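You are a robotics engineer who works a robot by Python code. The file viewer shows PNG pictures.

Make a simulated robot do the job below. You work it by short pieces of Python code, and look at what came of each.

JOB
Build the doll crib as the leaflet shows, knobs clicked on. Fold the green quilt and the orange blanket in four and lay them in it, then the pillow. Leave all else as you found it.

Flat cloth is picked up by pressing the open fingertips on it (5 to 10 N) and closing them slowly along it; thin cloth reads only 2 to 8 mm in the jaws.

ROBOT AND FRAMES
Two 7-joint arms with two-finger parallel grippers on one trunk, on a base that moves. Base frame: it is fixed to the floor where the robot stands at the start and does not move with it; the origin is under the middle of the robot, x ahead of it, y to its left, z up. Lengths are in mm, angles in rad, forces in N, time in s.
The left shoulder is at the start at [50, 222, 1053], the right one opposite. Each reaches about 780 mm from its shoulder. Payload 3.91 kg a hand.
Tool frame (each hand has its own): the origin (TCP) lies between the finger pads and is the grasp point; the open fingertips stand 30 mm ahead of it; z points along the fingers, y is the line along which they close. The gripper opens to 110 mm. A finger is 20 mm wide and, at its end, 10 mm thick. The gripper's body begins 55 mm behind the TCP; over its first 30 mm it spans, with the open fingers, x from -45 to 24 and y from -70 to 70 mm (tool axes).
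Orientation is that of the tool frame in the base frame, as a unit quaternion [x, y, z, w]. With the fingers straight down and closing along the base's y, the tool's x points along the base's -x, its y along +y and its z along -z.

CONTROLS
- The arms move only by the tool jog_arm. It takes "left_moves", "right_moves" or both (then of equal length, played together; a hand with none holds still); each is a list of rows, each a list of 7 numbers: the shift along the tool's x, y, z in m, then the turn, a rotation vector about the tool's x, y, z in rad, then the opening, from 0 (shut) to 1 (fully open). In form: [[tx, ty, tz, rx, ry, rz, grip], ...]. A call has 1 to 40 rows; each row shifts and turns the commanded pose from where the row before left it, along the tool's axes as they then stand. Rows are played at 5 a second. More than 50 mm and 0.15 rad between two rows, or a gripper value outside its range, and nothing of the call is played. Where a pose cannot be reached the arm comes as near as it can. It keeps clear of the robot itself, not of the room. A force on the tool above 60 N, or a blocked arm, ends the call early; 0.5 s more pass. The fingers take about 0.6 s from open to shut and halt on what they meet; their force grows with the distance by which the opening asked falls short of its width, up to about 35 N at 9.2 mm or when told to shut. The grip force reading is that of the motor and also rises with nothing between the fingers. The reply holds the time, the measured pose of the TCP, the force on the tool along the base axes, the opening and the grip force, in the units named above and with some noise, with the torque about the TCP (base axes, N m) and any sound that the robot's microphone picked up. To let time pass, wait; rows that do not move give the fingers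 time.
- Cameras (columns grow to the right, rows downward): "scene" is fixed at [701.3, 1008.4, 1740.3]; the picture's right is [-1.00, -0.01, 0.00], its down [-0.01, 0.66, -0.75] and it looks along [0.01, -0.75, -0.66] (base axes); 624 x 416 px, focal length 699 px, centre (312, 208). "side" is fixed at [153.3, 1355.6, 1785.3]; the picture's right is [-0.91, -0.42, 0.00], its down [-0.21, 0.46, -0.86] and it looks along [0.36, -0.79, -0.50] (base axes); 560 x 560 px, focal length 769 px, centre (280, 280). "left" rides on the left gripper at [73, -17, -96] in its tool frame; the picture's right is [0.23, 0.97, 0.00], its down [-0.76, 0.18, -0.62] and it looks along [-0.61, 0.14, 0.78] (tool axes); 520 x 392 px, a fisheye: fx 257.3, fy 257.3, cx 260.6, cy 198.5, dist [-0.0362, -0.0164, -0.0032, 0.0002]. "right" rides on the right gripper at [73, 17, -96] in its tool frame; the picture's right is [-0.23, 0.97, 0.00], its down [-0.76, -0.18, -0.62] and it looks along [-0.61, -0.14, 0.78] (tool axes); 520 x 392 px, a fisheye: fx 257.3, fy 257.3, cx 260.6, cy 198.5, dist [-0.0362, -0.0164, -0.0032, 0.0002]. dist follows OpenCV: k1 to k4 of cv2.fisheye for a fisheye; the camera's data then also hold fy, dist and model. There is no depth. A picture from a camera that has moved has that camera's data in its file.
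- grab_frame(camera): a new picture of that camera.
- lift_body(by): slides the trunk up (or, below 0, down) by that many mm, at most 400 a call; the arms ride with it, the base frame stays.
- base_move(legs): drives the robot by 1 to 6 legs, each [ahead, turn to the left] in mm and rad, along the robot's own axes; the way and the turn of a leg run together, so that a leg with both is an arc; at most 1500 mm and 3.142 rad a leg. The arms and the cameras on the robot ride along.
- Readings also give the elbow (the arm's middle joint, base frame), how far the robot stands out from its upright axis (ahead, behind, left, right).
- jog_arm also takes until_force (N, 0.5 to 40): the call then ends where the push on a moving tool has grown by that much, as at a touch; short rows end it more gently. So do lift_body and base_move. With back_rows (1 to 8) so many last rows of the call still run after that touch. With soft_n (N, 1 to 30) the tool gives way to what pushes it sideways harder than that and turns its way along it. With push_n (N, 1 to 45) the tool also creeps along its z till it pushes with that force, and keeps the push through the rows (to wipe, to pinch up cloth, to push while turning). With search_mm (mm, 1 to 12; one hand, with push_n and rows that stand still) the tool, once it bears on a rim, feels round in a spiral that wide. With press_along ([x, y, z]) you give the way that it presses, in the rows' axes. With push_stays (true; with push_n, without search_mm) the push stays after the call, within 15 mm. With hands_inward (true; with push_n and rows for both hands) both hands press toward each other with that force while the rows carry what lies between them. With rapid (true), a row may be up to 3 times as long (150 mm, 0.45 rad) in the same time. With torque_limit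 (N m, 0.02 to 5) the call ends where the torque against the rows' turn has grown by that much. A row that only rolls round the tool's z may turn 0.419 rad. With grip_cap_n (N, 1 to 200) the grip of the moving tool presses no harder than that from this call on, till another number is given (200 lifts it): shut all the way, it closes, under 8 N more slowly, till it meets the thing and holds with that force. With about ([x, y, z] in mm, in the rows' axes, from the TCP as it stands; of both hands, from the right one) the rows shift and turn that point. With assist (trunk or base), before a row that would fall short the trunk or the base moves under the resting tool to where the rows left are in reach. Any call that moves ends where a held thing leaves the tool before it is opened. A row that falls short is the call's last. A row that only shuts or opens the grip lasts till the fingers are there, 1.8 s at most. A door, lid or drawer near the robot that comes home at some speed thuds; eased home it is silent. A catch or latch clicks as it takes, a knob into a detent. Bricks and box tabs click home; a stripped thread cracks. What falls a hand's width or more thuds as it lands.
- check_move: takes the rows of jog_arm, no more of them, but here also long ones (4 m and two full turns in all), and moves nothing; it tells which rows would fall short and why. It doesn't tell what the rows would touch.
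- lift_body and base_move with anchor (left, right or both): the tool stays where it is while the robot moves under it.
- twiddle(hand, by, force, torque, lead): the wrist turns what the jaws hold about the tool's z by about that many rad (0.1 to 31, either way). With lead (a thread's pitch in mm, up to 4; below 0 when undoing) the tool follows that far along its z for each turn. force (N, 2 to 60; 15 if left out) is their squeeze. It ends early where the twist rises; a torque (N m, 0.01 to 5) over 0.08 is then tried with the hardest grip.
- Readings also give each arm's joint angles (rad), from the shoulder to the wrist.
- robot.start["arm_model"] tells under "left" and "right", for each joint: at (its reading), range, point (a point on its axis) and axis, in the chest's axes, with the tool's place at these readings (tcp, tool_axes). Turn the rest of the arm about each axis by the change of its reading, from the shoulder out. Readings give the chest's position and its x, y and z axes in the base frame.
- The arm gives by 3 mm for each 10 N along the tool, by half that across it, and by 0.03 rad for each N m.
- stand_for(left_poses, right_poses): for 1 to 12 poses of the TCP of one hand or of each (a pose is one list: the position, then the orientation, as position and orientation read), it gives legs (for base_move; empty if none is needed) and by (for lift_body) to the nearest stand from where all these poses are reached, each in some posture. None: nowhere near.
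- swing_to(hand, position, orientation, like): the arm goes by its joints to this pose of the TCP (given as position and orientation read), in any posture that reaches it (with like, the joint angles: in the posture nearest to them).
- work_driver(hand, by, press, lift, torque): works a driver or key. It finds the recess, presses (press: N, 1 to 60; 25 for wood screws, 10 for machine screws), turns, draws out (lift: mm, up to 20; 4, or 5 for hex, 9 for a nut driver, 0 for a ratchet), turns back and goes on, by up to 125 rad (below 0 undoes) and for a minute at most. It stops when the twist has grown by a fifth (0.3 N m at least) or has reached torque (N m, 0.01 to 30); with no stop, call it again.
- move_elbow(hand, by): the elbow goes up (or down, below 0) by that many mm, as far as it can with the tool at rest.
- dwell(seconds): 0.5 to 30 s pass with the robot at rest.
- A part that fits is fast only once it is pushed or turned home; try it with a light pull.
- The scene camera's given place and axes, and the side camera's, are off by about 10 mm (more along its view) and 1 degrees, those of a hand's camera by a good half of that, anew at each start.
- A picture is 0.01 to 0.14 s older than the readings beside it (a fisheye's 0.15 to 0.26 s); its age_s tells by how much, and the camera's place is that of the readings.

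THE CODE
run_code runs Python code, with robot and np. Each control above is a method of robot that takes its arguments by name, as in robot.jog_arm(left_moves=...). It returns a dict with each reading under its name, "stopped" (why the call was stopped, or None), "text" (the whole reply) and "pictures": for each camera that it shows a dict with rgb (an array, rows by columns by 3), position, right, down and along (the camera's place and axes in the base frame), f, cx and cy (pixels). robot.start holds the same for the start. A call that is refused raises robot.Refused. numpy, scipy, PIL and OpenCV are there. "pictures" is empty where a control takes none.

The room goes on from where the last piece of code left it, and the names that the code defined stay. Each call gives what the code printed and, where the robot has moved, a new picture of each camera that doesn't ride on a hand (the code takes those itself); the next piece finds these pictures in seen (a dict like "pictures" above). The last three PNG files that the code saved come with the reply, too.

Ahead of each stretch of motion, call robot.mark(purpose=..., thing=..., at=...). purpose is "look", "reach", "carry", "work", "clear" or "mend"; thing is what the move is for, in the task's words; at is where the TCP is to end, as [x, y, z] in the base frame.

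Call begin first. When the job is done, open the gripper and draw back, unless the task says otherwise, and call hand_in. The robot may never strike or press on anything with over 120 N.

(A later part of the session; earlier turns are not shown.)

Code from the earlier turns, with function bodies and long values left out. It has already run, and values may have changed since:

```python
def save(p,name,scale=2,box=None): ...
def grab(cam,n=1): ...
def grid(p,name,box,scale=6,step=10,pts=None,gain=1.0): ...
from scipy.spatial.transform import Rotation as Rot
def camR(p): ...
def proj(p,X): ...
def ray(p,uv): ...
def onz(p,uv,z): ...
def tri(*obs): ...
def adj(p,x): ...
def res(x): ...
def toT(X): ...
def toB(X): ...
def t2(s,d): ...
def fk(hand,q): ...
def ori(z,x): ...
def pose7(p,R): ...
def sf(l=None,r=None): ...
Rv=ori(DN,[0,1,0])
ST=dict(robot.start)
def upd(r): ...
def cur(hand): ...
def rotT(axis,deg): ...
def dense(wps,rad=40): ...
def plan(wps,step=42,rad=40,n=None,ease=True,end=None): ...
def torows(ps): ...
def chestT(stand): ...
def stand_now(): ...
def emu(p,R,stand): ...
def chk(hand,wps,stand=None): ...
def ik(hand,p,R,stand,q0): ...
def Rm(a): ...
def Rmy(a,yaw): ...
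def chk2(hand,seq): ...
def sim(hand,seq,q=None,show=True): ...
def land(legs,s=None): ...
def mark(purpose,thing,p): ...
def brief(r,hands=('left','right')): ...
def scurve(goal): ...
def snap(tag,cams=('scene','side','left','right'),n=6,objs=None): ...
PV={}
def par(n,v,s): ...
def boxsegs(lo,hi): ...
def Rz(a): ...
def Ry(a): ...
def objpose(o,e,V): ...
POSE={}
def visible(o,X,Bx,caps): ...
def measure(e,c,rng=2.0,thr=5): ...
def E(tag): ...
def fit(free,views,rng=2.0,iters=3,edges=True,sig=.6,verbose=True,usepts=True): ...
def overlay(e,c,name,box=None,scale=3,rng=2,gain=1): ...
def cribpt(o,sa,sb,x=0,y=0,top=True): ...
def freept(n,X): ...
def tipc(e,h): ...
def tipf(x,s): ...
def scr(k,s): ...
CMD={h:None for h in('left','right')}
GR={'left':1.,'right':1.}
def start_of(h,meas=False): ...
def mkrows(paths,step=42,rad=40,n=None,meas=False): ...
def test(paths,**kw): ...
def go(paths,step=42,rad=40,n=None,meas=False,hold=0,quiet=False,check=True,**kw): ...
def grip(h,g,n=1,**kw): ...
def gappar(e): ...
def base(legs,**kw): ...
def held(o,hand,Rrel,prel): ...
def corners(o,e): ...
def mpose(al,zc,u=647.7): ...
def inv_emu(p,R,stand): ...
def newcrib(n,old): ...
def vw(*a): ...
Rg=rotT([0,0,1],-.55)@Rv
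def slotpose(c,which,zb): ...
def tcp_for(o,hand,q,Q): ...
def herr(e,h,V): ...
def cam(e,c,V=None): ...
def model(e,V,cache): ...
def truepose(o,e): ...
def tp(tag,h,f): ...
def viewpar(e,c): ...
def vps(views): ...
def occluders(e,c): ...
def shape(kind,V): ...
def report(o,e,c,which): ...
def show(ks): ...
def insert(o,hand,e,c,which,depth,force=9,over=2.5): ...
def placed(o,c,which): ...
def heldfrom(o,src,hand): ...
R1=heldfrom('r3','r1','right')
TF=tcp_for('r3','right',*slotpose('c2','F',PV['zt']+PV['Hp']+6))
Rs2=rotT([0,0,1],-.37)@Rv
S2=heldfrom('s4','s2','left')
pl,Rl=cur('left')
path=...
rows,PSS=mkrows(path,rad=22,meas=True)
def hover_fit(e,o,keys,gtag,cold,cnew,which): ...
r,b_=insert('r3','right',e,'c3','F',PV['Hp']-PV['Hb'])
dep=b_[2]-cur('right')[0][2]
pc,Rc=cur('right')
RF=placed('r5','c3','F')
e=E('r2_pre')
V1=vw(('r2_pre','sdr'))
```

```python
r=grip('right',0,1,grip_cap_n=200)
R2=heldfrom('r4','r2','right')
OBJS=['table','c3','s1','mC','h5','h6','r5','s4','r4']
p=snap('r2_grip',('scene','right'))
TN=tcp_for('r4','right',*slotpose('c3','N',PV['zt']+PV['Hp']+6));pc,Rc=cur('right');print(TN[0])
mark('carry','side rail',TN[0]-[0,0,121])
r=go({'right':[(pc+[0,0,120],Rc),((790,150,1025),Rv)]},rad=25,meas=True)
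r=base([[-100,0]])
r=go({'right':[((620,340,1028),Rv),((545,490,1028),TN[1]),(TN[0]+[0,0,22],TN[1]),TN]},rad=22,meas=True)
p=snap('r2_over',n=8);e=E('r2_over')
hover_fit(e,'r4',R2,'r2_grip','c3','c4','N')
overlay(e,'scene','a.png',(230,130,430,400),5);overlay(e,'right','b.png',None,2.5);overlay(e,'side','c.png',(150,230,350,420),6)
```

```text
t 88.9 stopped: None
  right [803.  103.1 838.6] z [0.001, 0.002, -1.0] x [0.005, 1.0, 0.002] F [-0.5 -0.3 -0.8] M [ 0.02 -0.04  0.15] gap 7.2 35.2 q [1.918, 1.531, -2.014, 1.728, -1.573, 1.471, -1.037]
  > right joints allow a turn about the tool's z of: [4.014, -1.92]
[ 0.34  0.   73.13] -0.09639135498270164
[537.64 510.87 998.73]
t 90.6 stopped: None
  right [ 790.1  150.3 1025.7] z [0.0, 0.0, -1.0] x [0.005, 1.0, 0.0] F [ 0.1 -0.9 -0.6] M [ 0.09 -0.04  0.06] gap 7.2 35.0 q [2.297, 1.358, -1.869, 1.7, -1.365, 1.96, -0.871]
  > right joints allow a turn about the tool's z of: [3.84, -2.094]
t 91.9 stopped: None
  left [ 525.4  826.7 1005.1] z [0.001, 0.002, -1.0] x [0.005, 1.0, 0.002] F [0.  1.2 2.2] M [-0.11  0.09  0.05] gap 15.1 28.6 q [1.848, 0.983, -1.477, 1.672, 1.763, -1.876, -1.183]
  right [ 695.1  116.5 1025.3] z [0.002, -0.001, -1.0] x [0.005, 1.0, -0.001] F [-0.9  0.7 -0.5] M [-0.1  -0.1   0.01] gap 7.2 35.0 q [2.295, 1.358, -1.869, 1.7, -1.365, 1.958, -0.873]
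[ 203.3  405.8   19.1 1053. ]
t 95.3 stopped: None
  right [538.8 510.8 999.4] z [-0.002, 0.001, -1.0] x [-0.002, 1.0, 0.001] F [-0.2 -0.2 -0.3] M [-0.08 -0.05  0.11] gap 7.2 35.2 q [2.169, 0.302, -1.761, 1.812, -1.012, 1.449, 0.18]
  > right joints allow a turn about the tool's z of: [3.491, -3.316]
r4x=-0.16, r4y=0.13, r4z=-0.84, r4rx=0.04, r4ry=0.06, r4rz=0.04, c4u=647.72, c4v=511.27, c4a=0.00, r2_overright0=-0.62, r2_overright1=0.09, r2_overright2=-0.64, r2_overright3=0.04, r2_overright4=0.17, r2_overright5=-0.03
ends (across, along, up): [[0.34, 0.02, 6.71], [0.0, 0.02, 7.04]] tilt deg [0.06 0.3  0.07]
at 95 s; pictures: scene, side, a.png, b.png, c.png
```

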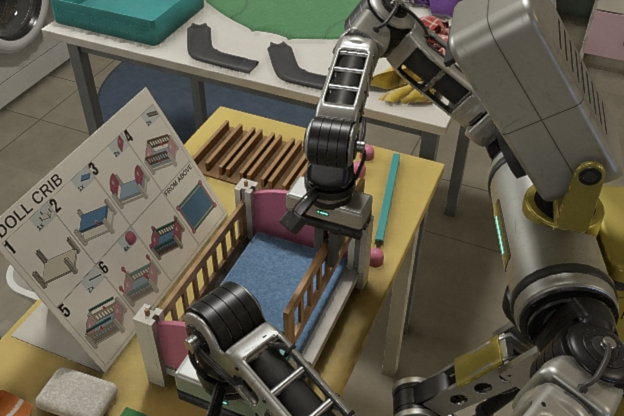

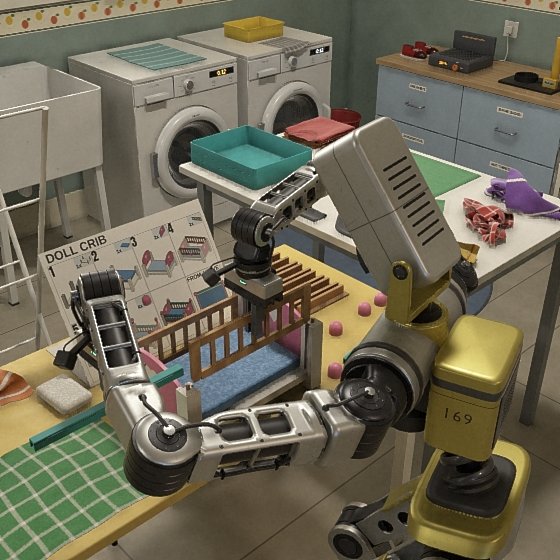

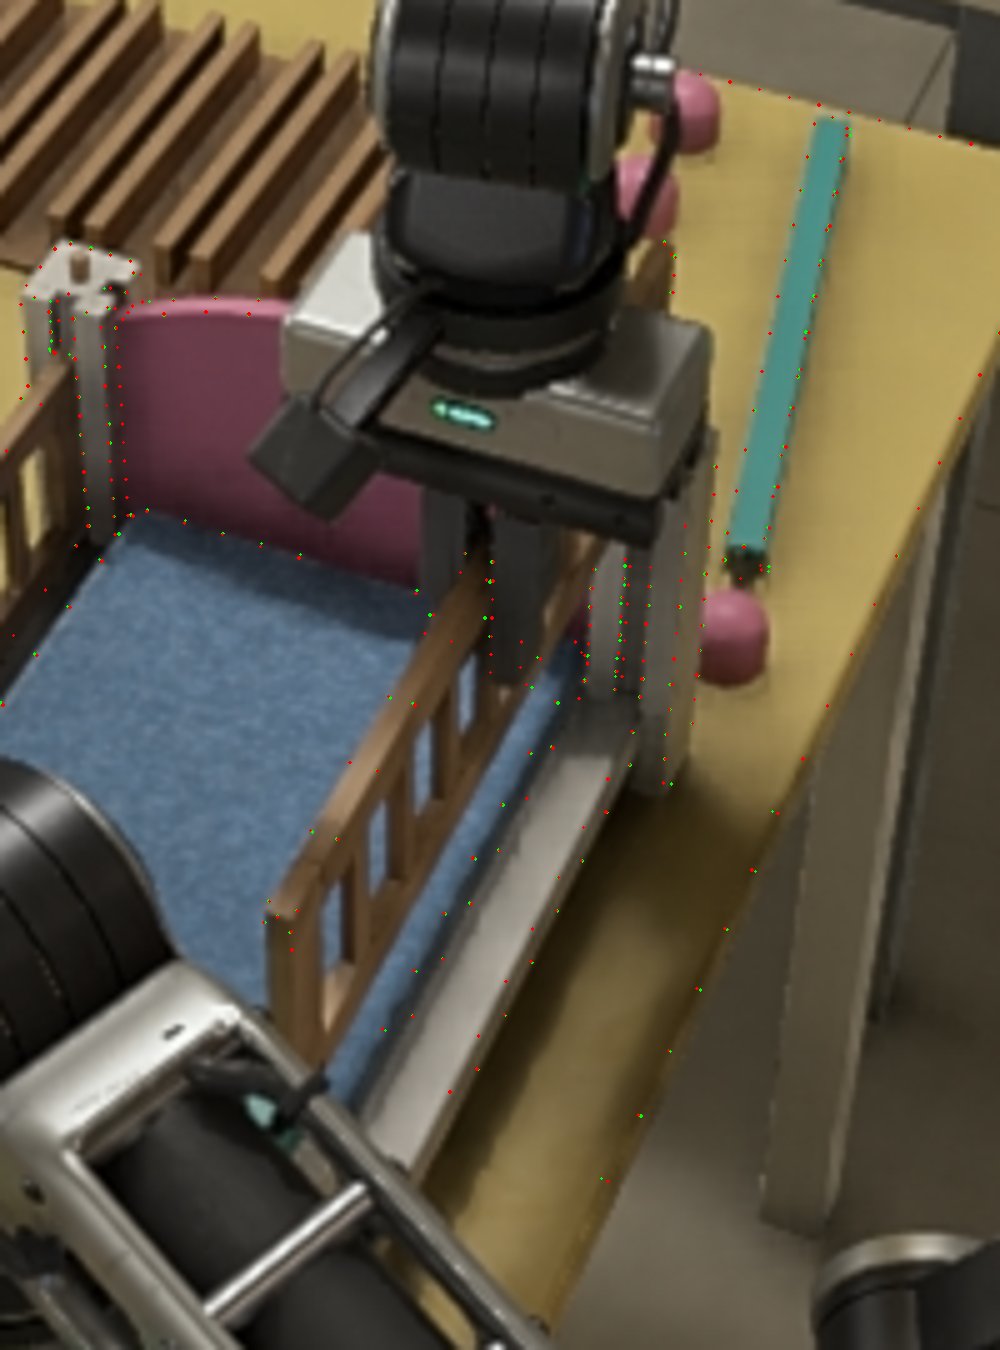

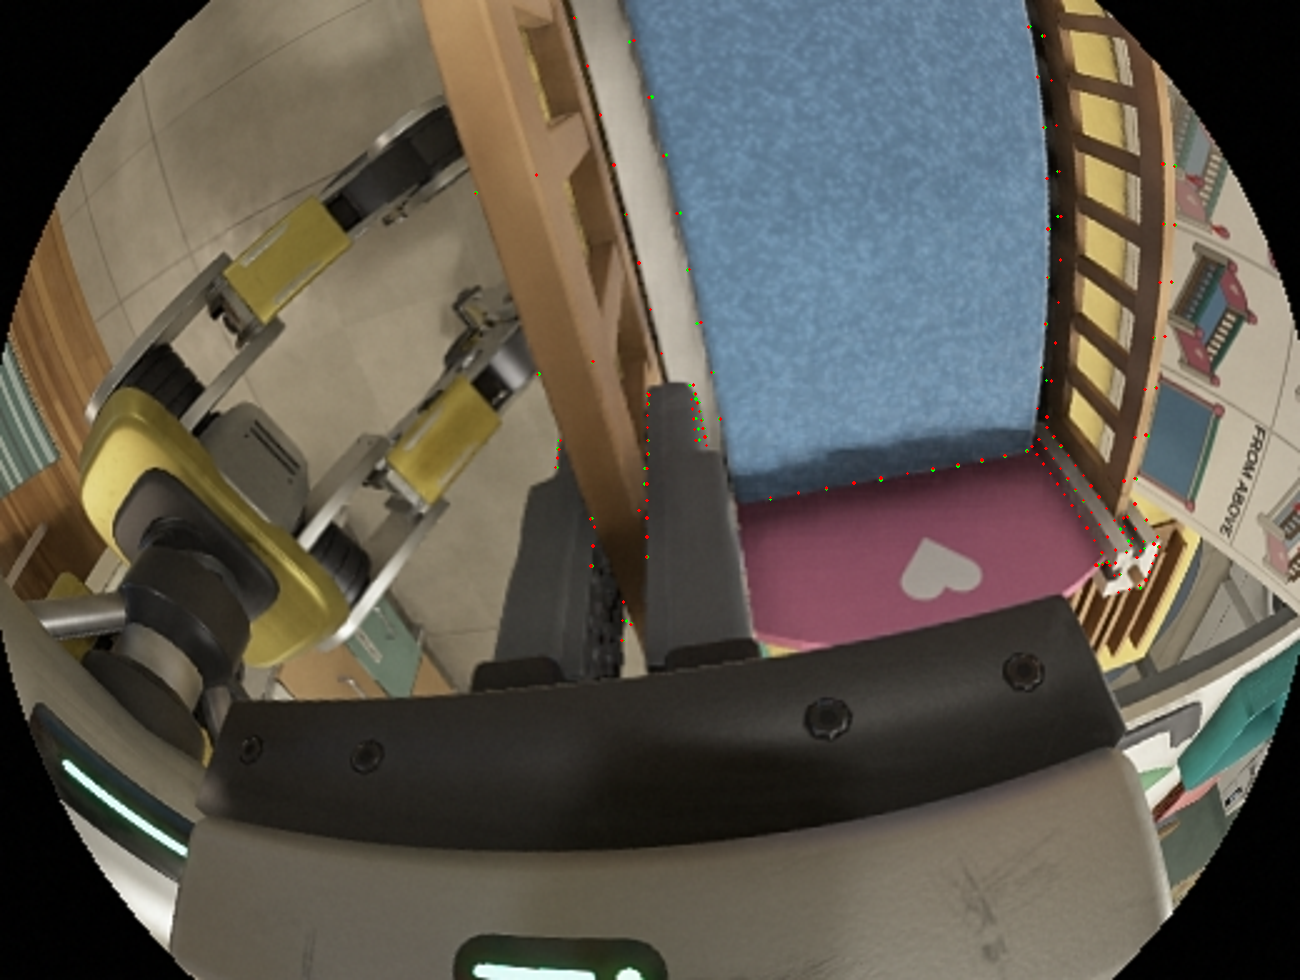

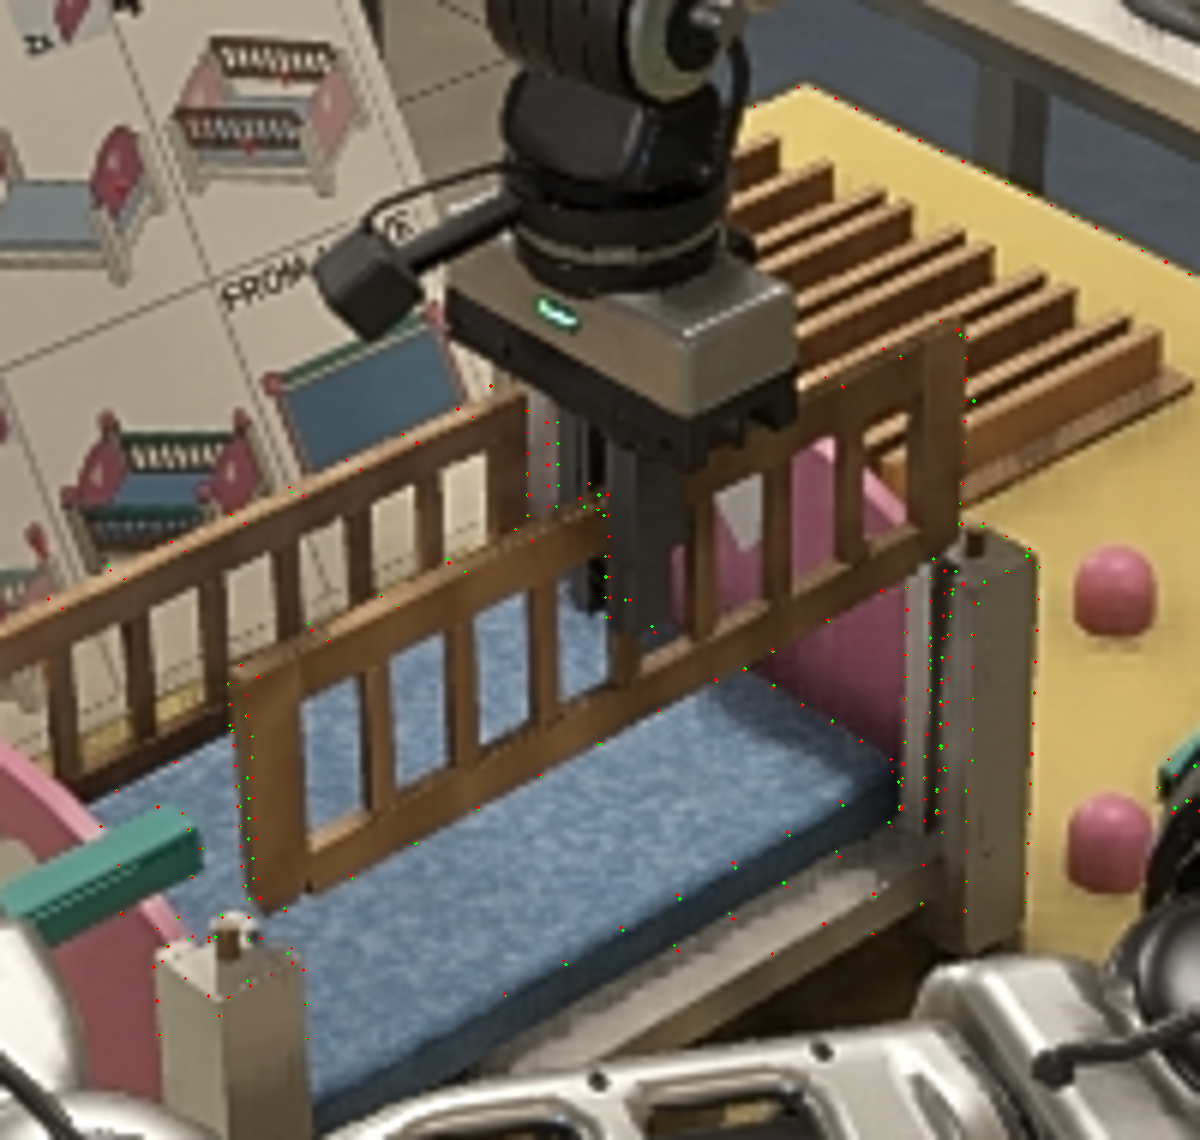

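```python
mark('work','side rail',TN[0]-[0,0,121])
r,b_=insert('r4','right',e,'c4','N',PV['Hp']-PV['Hb'],over=2);dep=b_[2]-cur('right')[0][2];print(dep)
assert dep>112
pc,Rc=cur('right');mark('clear','side rail',pc+[0,0,90])
grip('right',.28)
RN=placed('r6','c4','N')
OBJS=['table','c4','s1','mC','h5','h6','r5','r6','s4']
pc,Rc=cur('right');ZR=PV['zt']+PV['Hb']+PV['rH'];print(ZR)
Rs1=rotT([0,0,1],10.6)@Rv
TS=tcp_for('s4','left',*slotpose('c4','N',ZR+7));print(TS[0])
path={'right':[(pc+[0,0,105],Rc),((575,330,990),Rv),((562,130,960),Rs1),((558.9,106.35,900),Rs1),((558.9,106.35,850),Rs1)],
      'left':[((530,760,1005),Rv),((537.7,530,1000),TS[1]),(TS[0]+[0,0,45],TS[1]),TS]}
rows,PSS=mkrows(path,rad=22,meas=True)
for a,b in zip(PSS['left'],PSS['right']): print(a[0].round(0),b[0].round(0),round(a[0][1]-133-b[0][1]-110))
print(robot.check_move(**rows)['text'])
```

```text
t 101.0 stopped: None
  right [538.6 510.9 877.7] z [0.007, 0.003, -1.0] x [0.0, 1.0, 0.003] F [-0.5 -1.2  6. ] M [-0.03 -0.07  0.29] gap 7.2 35.4 q [1.99, 0.257, -1.95, 1.923, -1.265, 1.201, 0.293]
  > right joints allow a turn about the tool's z of: [3.316, -3.316]
114.83081692566543
t 102.4 stopped: None
  right [538.6 510.9 877.7] z [0.007, 0.003, -1.0] x [0.0, 1.0, 0.003] F [-0.4 -0.9  1.1] M [ 0.06 -0.09  0.31] gap 31.2 0.0 q [1.991, 0.257, -1.948, 1.923, -1.265, 1.201, 0.293]
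  > right joints allow a turn about the tool's z of: [3.316, -3.316]
893.4351780087724
[537.72 504.91 932.73]
[ 525.  826. 1005.] [539. 511. 878.] 73
[ 526.  813. 1005.] [539. 511. 900.] 59
[ 528.  788. 1005.] [539. 511. 941.] 34
[ 530.  763. 1005.] [540. 506. 977.] 14
[ 531.  738. 1005.] [546. 472. 984.] 22
[ 532.  712. 1004.] [554. 433. 986.] 37
[ 532.  687. 1003.] [562. 393. 987.] 52
[ 533.  662. 1003.] [570. 353. 989.] 66
[ 534.  637. 1002.] [574. 313. 987.] 81
[ 535.  612. 1002.] [571. 273. 981.] 96
[ 536.  587. 1001.] [569. 233. 975.] 111
[ 537.  562. 1001.] [566. 193. 969.] 126
[537. 537. 998.] [563. 153. 963.] 141
[538. 517. 988.] [561. 124. 944.] 150
[538. 506. 967.] [559. 110. 906.] 153
[538. 505. 943.] [559. 106. 866.] 156
[538. 505. 933.] [559. 106. 850.] 156
every row is in reach
at 102 s; pictures: scene, side
```

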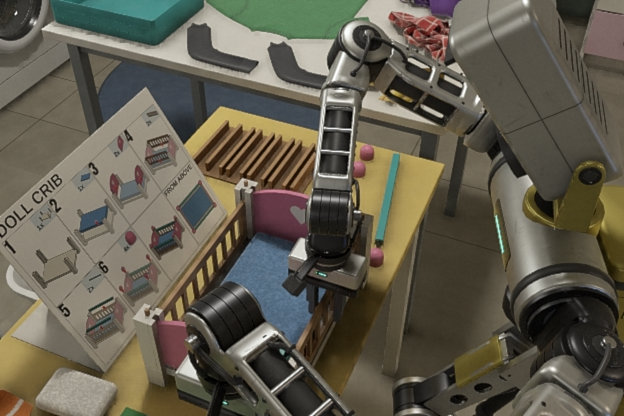

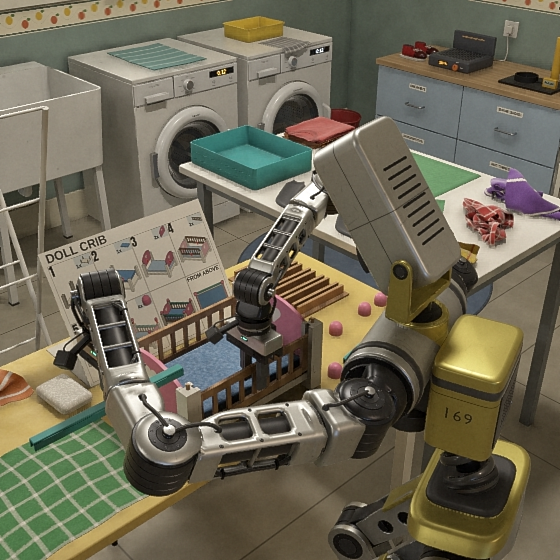

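```python
def go2(paths,delay={},step=42,rad=40,n=None,**kw):
    "both hands; a hand may start some rows later"
    R={};PS_={}
    if n is None: n=max(len(mkrows({h:paths[h]},step,rad,None,True)[1][h])-1+delay.get(h,0) for h in paths)
    for h in paths:
        d=delay.get(h,0);rows,ps=mkrows({h:paths[h]},step,rad,n-d,True);R[h+'_moves']=[[0,0,0,0,0,0,GR[h]]]*d+rows[h+'_moves'];PS_[h]=ps[h]
    t=robot.check_move(**R)['text']
    if 'every row is in reach' not in t: raise RuntimeError(t)
    r=upd(robot.jog_arm(**R,**kw))
    for h in paths: GR[h]=PS_[h][-1][2];CMD[h]=None
    brief(r,list(paths));return r
mark('carry','top strip',TS[0]-[0,0,20])
r=go2(path,{'left':3},rad=22)
print(toT(ST['left_elbow']),toT(ST['right_elbow']))
p=snap('s2_over',n=8);e=E('s2_over')
V1=vw(('s2_over','sdlr'),('s2_grip','l'));C=newcrib('c5','c4');e['objs']=[k if k!='c4' else 'c5' for k in e['objs']];OBJS=list(e['objs'])
fit(S2+RN+vps(V1)+C,V1,rng=2.5,iters=1,usepts=False,verbose=False)
fit(S2+RN+vps(V1)+C,V1,rng=1.5,iters=2,usepts=False,verbose=False);show(S2+RN+C+viewpar(e,'left')+viewpar(e,'right'))
def report2(o,rail,e):
    q,Q=truepose(o,e);q0,Q0=truepose(rail,e);q0=q0+Q0@[0,0,PV['rH']];L=140
    ends=[Q0.T@(q+Q@[0,s*L,0]-q0)-[0,s*L,0] for s in(-1,1)]
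    print('ends (across, along, up):',np.round(ends,2).tolist(),'tilt deg',np.degrees(Rot.from_matrix(Q0.T@Q).as_rotvec()).round(2))
report2('s4','r6',e)
overlay(e,'scene','a.png',(230,130,430,416),5);overlay(e,'left','b.png',None,2.5);overlay(e,'right','c.png',None,2.5)
```

```text
t 106.1 stopped: None
  right [557.5 105.8 848. ] z [0.001, -0.003, -1.0] x [-0.183, 0.983, -0.003] F [ 0.2 -0.1  0. ] M [-0.06 -0.01  0.28] gap 31.2 0.0 q [1.939, 1.934, -1.929, 2.368, -1.669, 1.656, -0.967]
  left [537.9 505.4 931.9] z [-0.001, 0.003, -1.0] x [0.005, 1.0, 0.003] F [0.1 0.6 2.6] M [-0.    0.01  0.27] gap 15.1 28.5 q [1.784, 0.237, -1.56, 1.834, 1.785, -1.578, -0.309]
  > left joints allow a turn about the tool's z of: [2.618, -4.014]
  > right joints allow a turn about the tool's z of: [3.84, -1.92]
[ 432.43  773.1  1116.  ] [ 340.71  -83.72 1016.  ]
s4x=-0.19, s4y=-0.04, s4z=0.03, s4rx=-0.00, s4ry=-0.05, s4rz=0.00, r6x=0.01, r6y=0.00, r6z=0.20, r6l=0.08, r6r=-0.22, c5u=647.71, c5v=511.19, c5a=-0.01, s2_overleft0=0.61, s2_overleft1=-0.11, s2_overleft2=-0.03, s2_overleft3=-0.03, s2_overleft4=-0.00, s2_overleft5=-0.02, s2_overright0=0.11, s2_overright1=0.25, s2_overright2=0.15, s2_overright3=0.01, s2_overright4=0.03, s2_overright5=0.03
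ends (across, along, up): [[-0.02, -0.12, 5.49], [1.37, -0.12, 6.31]] tilt deg [ 0.17 -0.05 -0.28]
at 106 s; pictures: scene, side, a.png, b.png, c.png
```

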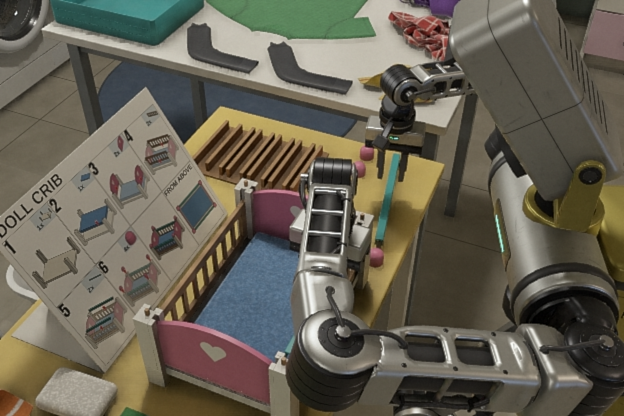

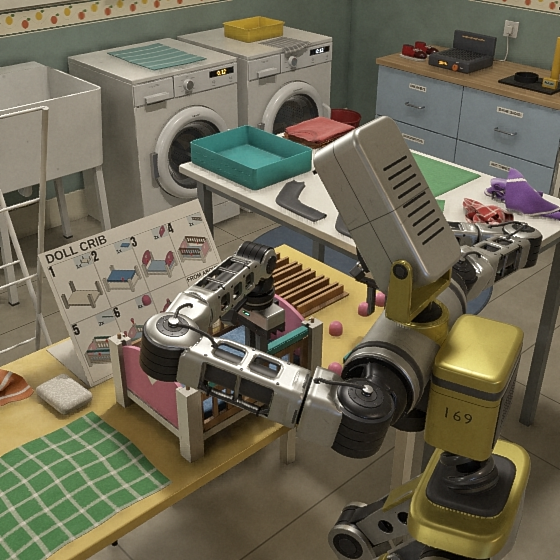

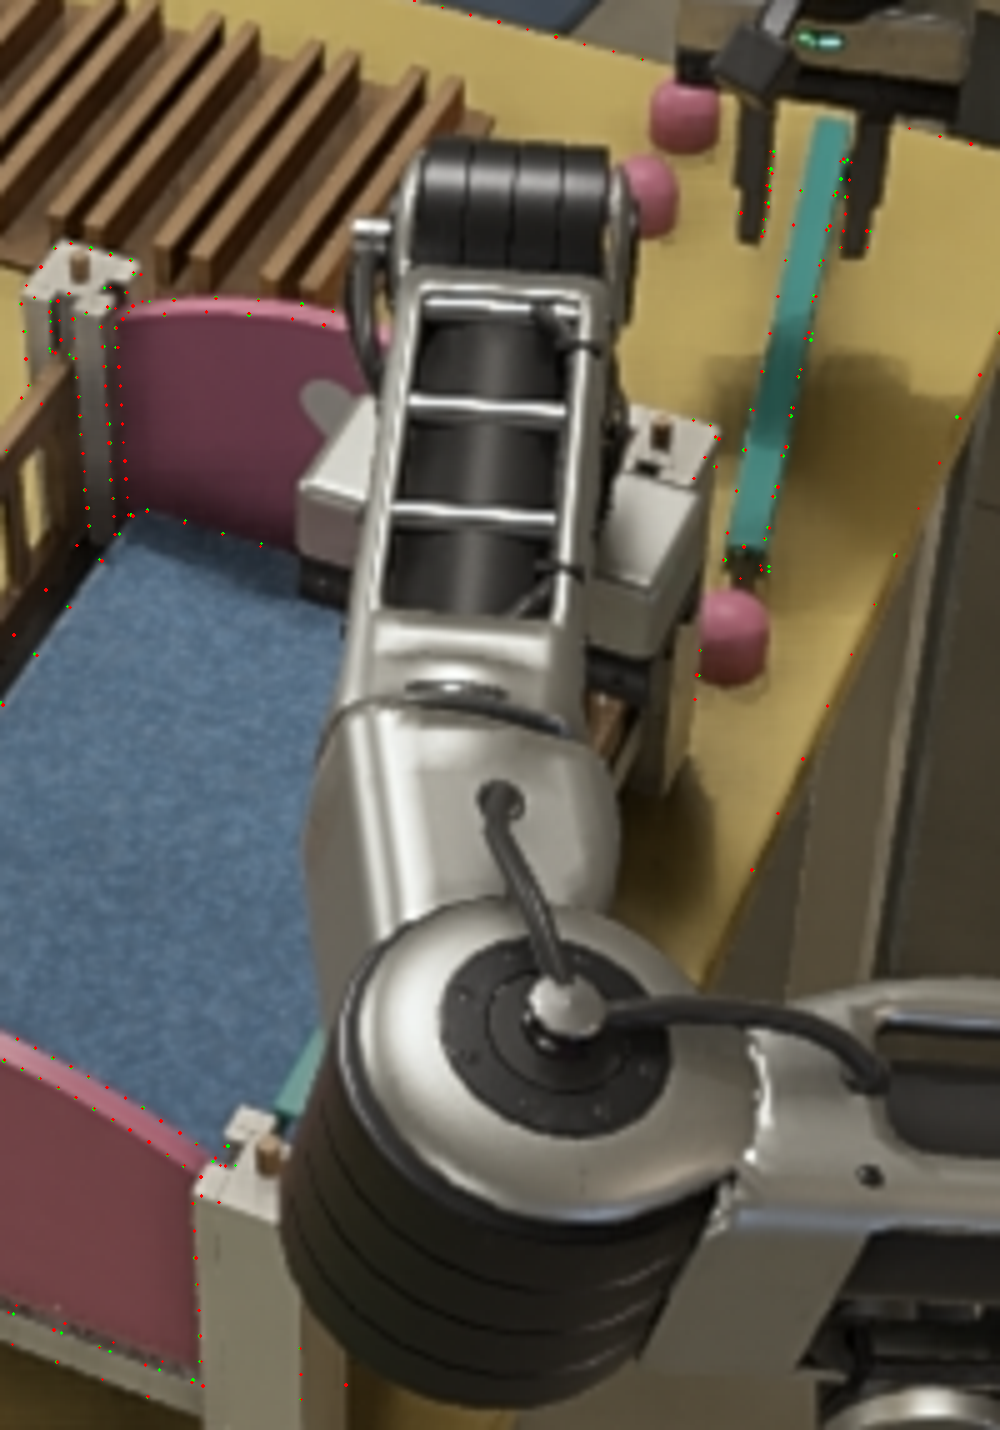

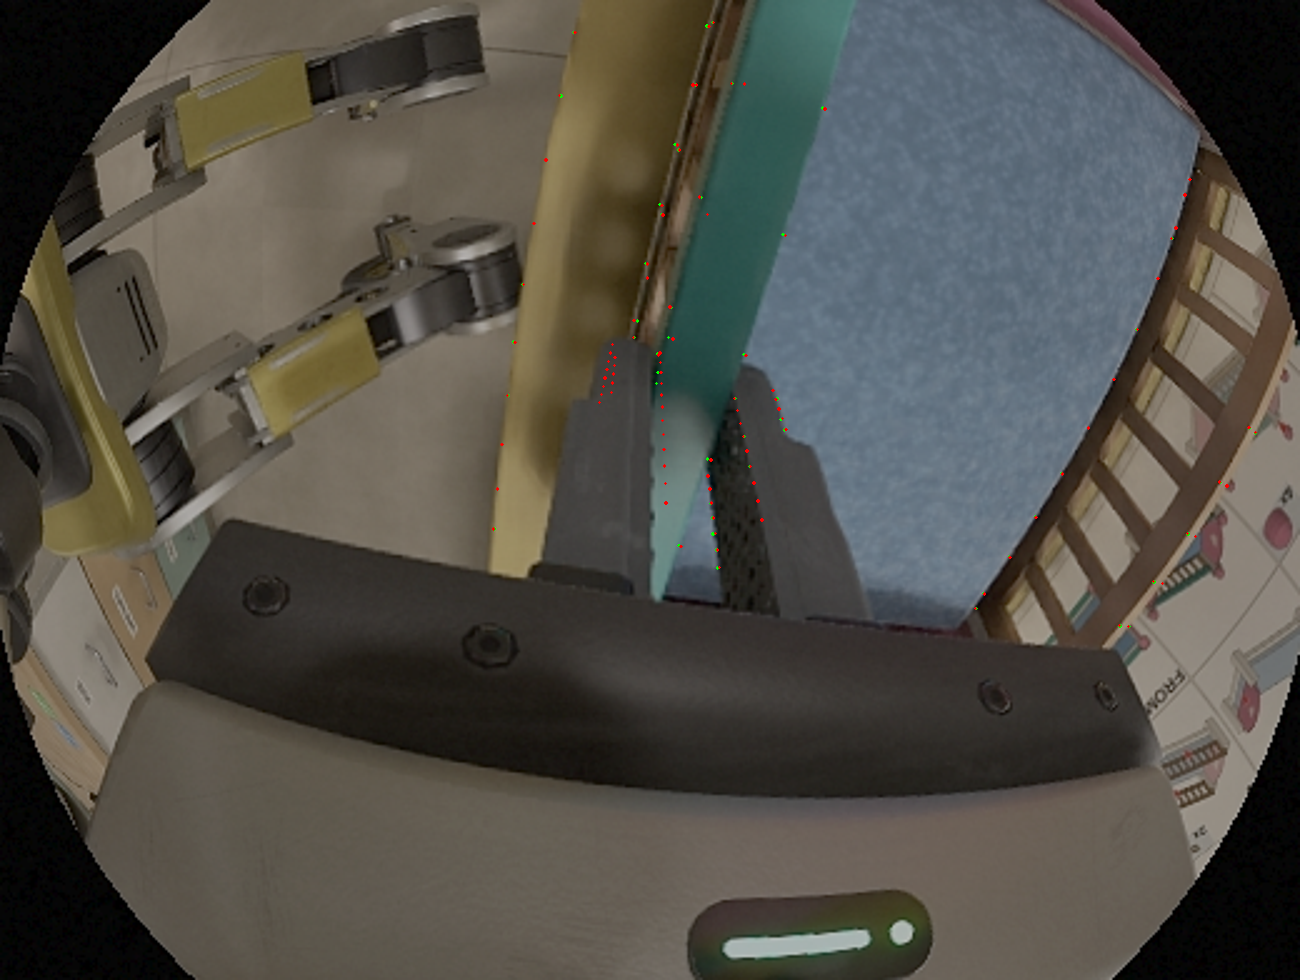

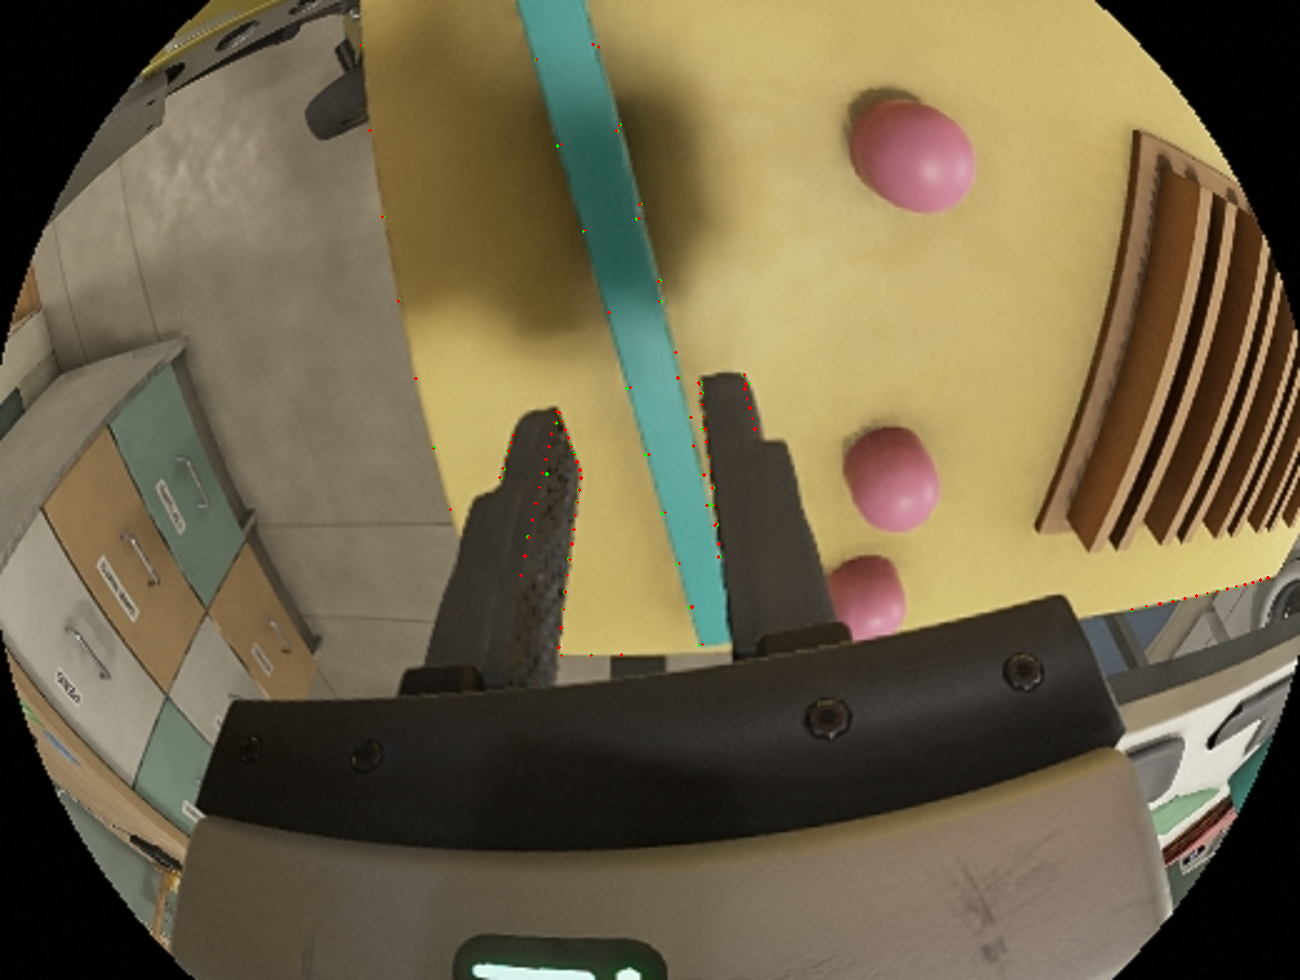

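```python
def strip_down(o,rail,hand,e,force=8,depth=17):
    q,Q=truepose(o,e);q0,Q0=truepose(rail,e);q0=q0+Q0@[0,0,PV['rH']];p,R=e[hand]
    cc=[k for k in e['objs'] if k[0]=='c'][0];Q0=Rz(PV[cc+'a'])
    D=Q0@Q.T;R1=D@R;b=q0+D@(p-q)
    r=go({hand:[(b+[0,0,2.5],R1),(b+[0,0,-depth],R1)]},step=3,rad=1,meas=True,until_force=force,hold=1)
    print('depth over the rail',b[2]-cur(hand)[0][2]);return r,b
mark('work','top strip',TS[0]-[0,0,21])
r,bS=strip_down('s4','r6','left',e)
p=snap('s2_in',('left','side'));e=E('s2_in');overlay(e,'left','b.png',None,2.5)
```

```text
t 108.4 stopped: None
  left [537.9 505.1 912.3] z [0.004, 0.002, -1.0] x [-0.004, 1.0, 0.002] F [-0.5  1.4  7.9] M [-0.13 -0.05  0.12] gap 15.1 28.3 q [1.749, 0.237, -1.588, 1.85, 1.74, -1.548, -0.291]
  > left joints allow a turn about the tool's z of: [2.618, -4.014]
depth over the rail 13.690688510507925
at 108 s; pictures: scene, side, b.png
```

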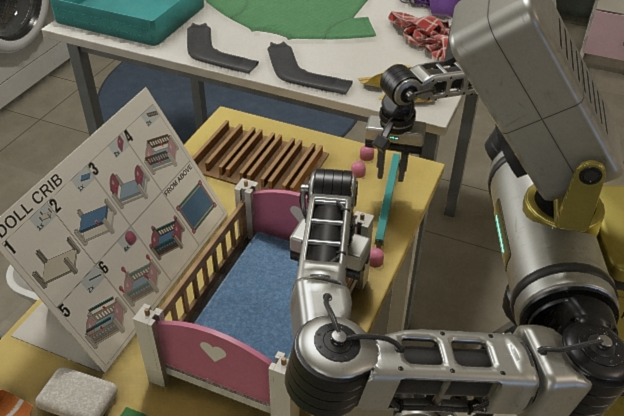

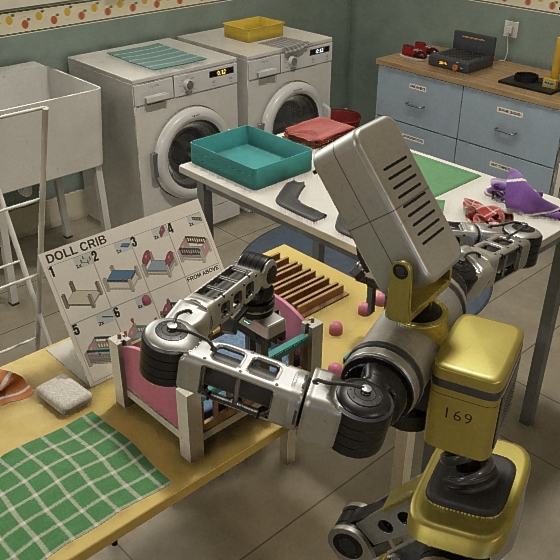

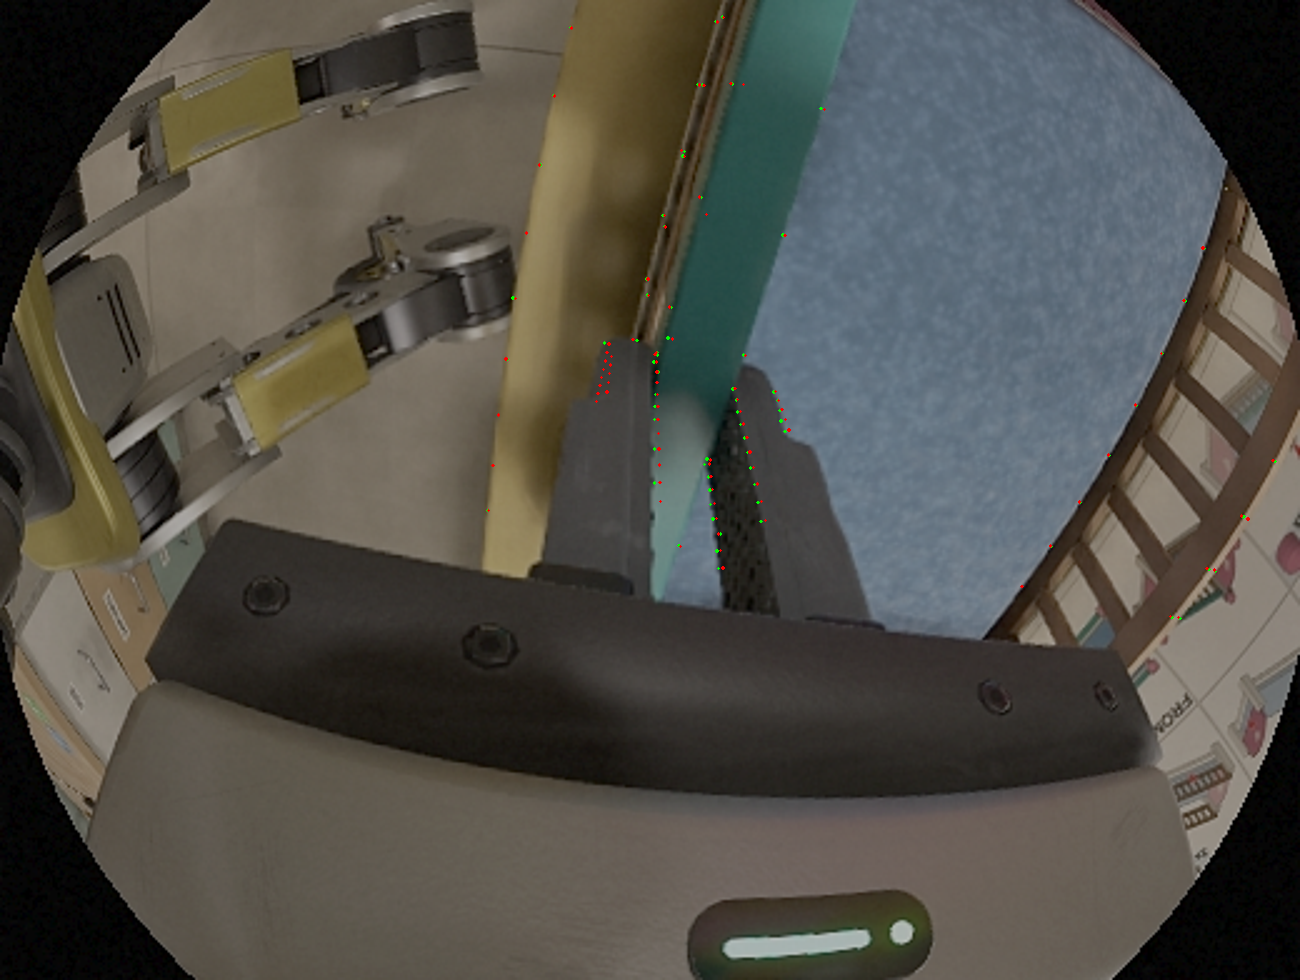

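```python
def press(h,N,n=4,**kw):
    z0=cur(h)[0][2]
    r=upd(robot.jog_arm(**{h+'_moves':[[0,0,0,0,0,0,GR[h]]]*n},push_n=N,**kw));CMD[h]=None;brief(r,[h]);print('sank',round(z0-cur(h)[0][2],2));return r
r=press('left',24,4)
```

```text
t 109.4 stopped: None
  left [538.3 505.  912.2] z [0.007, 0.003, -1.0] x [-0.004, 1.0, 0.003] F [-1.6  1.5 25.1] M [-0.08  0.07  0.11] gap 15.1 28.8 q [1.745, 0.237, -1.588, 1.847, 1.735, -1.548, -0.293]
  > left joints allow a turn about the tool's z of: [2.618, -4.014]
sank 0.1
at 109 s; pictures: scene, side
```

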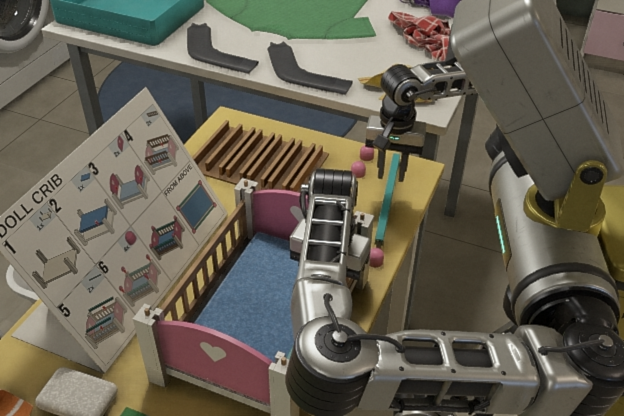

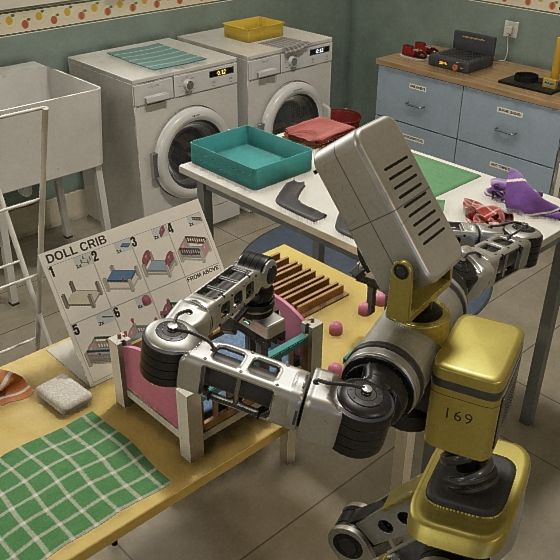

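```python
mark('clear','top strip',(540,880,1010))
grip('left',.30)
pl,Rl=cur('left')
mark('reach','top strip',(558.8,106.1,790.3))
r=go2({'left':[(pl+[0,0,85],Rl),((540,880,1010),Rv,.45)],'right':[((558.8,106.1,790.3),Rs1,.26)]},rad=25)
r=grip('right',0,1,grip_cap_n=30)
S1=heldfrom('s3','s1','right')
def onrail(o,rail):
    for k,sg in(('x',1),('y',3),('z',3),('r',.01)): par(o+k,0,sg)
    def f(e,V):
        q,Q=POSE[rail](e,V);return q+Q@[V[o+'x'],V[o+'y'],V['rH']-14+V[o+'z']],Q@Rot.from_rotvec([V[o+'r'],0,0]).as_matrix()
    POSE[o]=f;return [o+k for k in 'xyzr']
SN_=onrail('s6','r6')
OBJS=['table','c5','mC','h5','h6','r5','r6','s6','s3']
p=snap('s1_grip');e=E('s1_grip');fit(SN_,vw(('s1_grip','sd')),rng=2,iters=2,usepts=False)
overlay(e,'side','c.png',(150,280,350,470),6)
```

```text
t 110.5 stopped: None
  left [539.1 505.5 912.3] z [0.007, 0.003, -1.0] x [-0.002, 1.0, 0.003] F [0.5 2.2 3. ] M [-0.24  0.06  0.09] gap 33.1 0.2 q [1.747, 0.239, -1.587, 1.848, 1.735, -1.548, -0.293]
  > left joints allow a turn about the tool's z of: [2.618, -4.014]
t 113.7 stopped: None
  left [ 537.6  880.2 1000.1] z [-0.009, -0.003, -1.0] x [0.0, 1.0, -0.003] F [0.8 1.1 1.5] M [-0.1  -0.05 -0.02] gap 50.2 0.0 q [1.836, 0.983, -1.503, 1.48, 1.702, -1.878, -1.381]
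  right [558.4 106.6 789.9] z [0.0, 0.0, -1.0] x [-0.181, 0.983, 0.0] F [-0.9  0.3  1.6] M [-0.11 -0.1   0.12] gap 28.3 0.7 q [1.836, 1.902, -2.091, 2.328, -1.819, 1.438, -0.955]
  > left joints allow a turn about the tool's z of: [1.571, -4.363]
  > right joints allow a turn about the tool's z of: [4.014, -1.92]
t 114.7 stopped: None
  right [558.3 106.6 789.9] z [0.0, 0.0, -1.0] x [-0.181, 0.983, 0.0] F [-0.2  0.5  0.6] M [-0.13  0.    0.13] gap 15.1 30.6 q [1.836, 1.902, -2.091, 2.328, -1.819, 1.438, -0.955]
  > right joints allow a turn about the tool's z of: [4.014, -1.92]
[-0.33  0.   31.9 ] 0.0
cost 54.8 n 751
s6x=0.78(0.34), s6y=-1.81(1.52), s6z=1.62(0.57), s6r=-0.01(0.21)
at 115 s; pictures: scene, side, c.png
```

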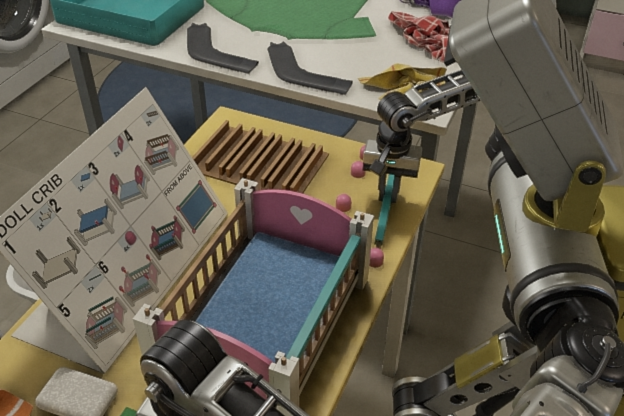

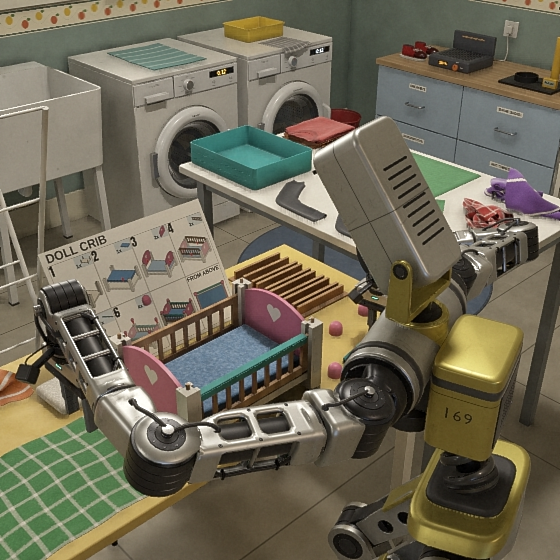

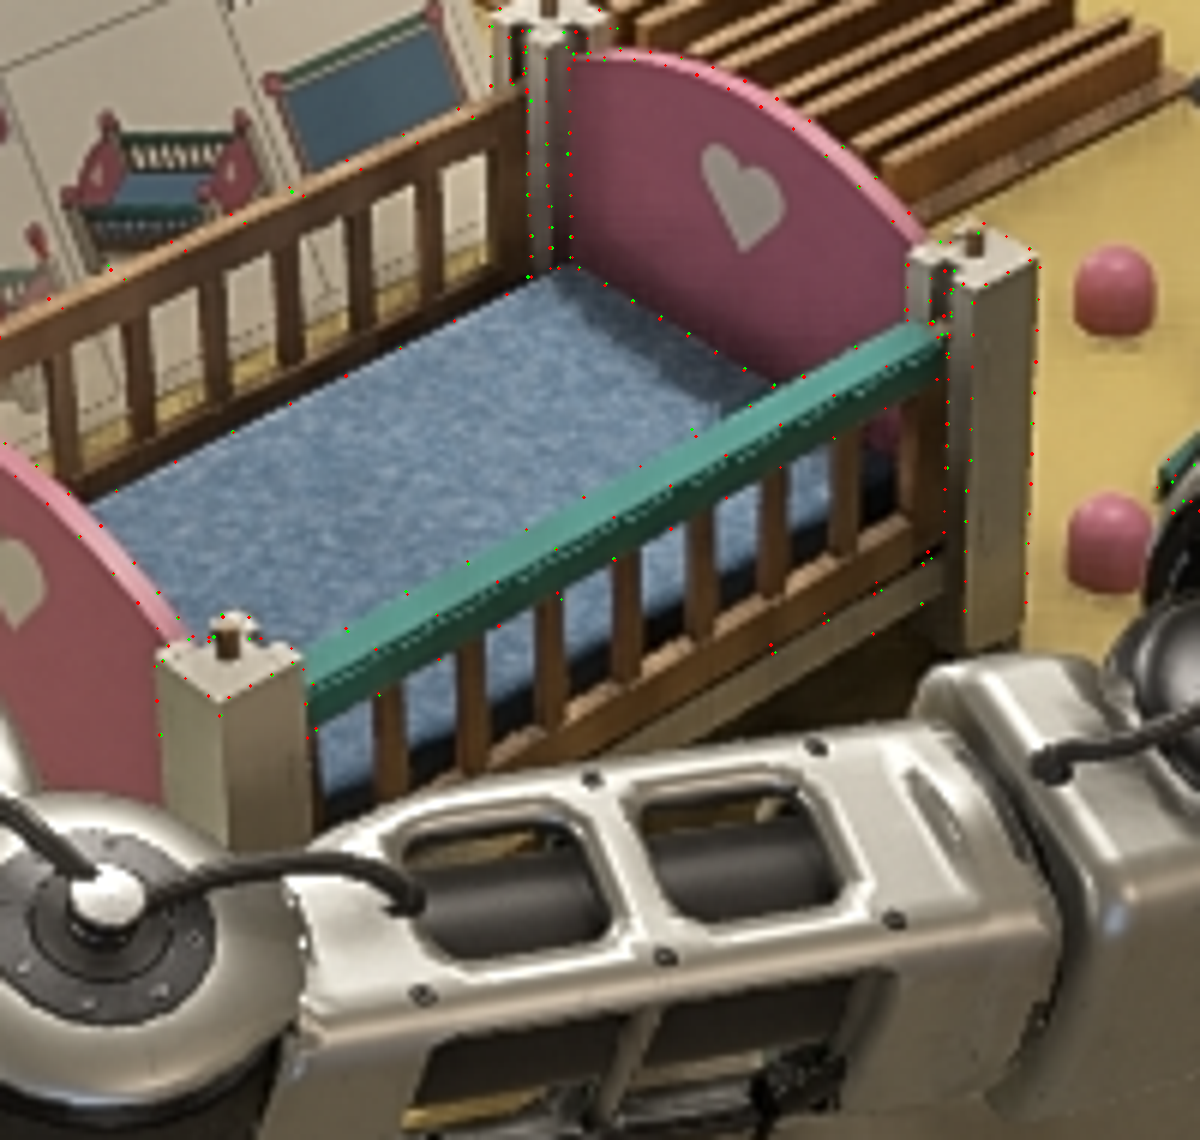

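```python
TS2=tcp_for('s3','right',*slotpose('c5','F',ZR+7));pc,Rc=cur('right');print(TS2[0])
mark('carry','top strip',TS2[0]-[0,0,21])
r=go({'right':[(pc+[0,0,70],Rc),((620,130,990),rotT([0,0,1],5)@Rv),((755,470,995),Rv),(TS2[0]+[0,0,48],TS2[1]),TS2]},rad=22,meas=True)
p=snap('s1_over',n=8);e=E('s1_over')
V1=vw(('s1_over','sdr'),('s1_grip','r'));C=newcrib('c6','c5');e['objs']=[k if k!='c5' else 'c6' for k in e['objs']];OBJS=list(e['objs'])
fit(S1+RF+vps(V1)+C,V1,rng=2.5,iters=1,usepts=False,verbose=False)
fit(S1+RF+vps(V1)+C,V1,rng=1.5,iters=2,usepts=False,verbose=False);show(S1+RF+C+viewpar(e,'right'))
report2('s3','r5',e)
overlay(e,'scene','a.png',(120,150,320,370),6);overlay(e,'right','b.png',None,2.5)
```

```text
[757.71 511.49 932.34]
t 118.8 stopped: None
  right [757.8 512.3 930.4] z [-0.002, 0.001, -1.0] x [-0.007, 1.0, 0.001] F [ 0.1 -0.5  0. ] M [0.01 0.08 0.25] gap 15.1 29.8 q [1.785, 0.216, -1.747, 1.004, -1.325, 1.576, -0.475]
  > right joints allow a turn about the tool's z of: [3.491, -2.443]
s3x=0.24, s3y=-0.12, s3z=-0.80, s3rx=0.01, s3ry=-0.05, s3rz=0.01, r5x=-0.05, r5y=0.00, r5z=0.46, r5l=0.07, r5r=-0.06, c6u=647.74, c6v=511.26, c6a=-0.01, s1_overright0=-0.39, s1_overright1=0.49, s1_overright2=0.30, s1_overright3=-0.00, s1_overright4=0.09, s1_overright5=-0.00
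ends (across, along, up): [[0.29, 1.38, 5.53], [-1.6, 1.37, 5.88]] tilt deg [0.07 0.13 0.39]
at 119 s; pictures: scene, side, a.png, b.png
```

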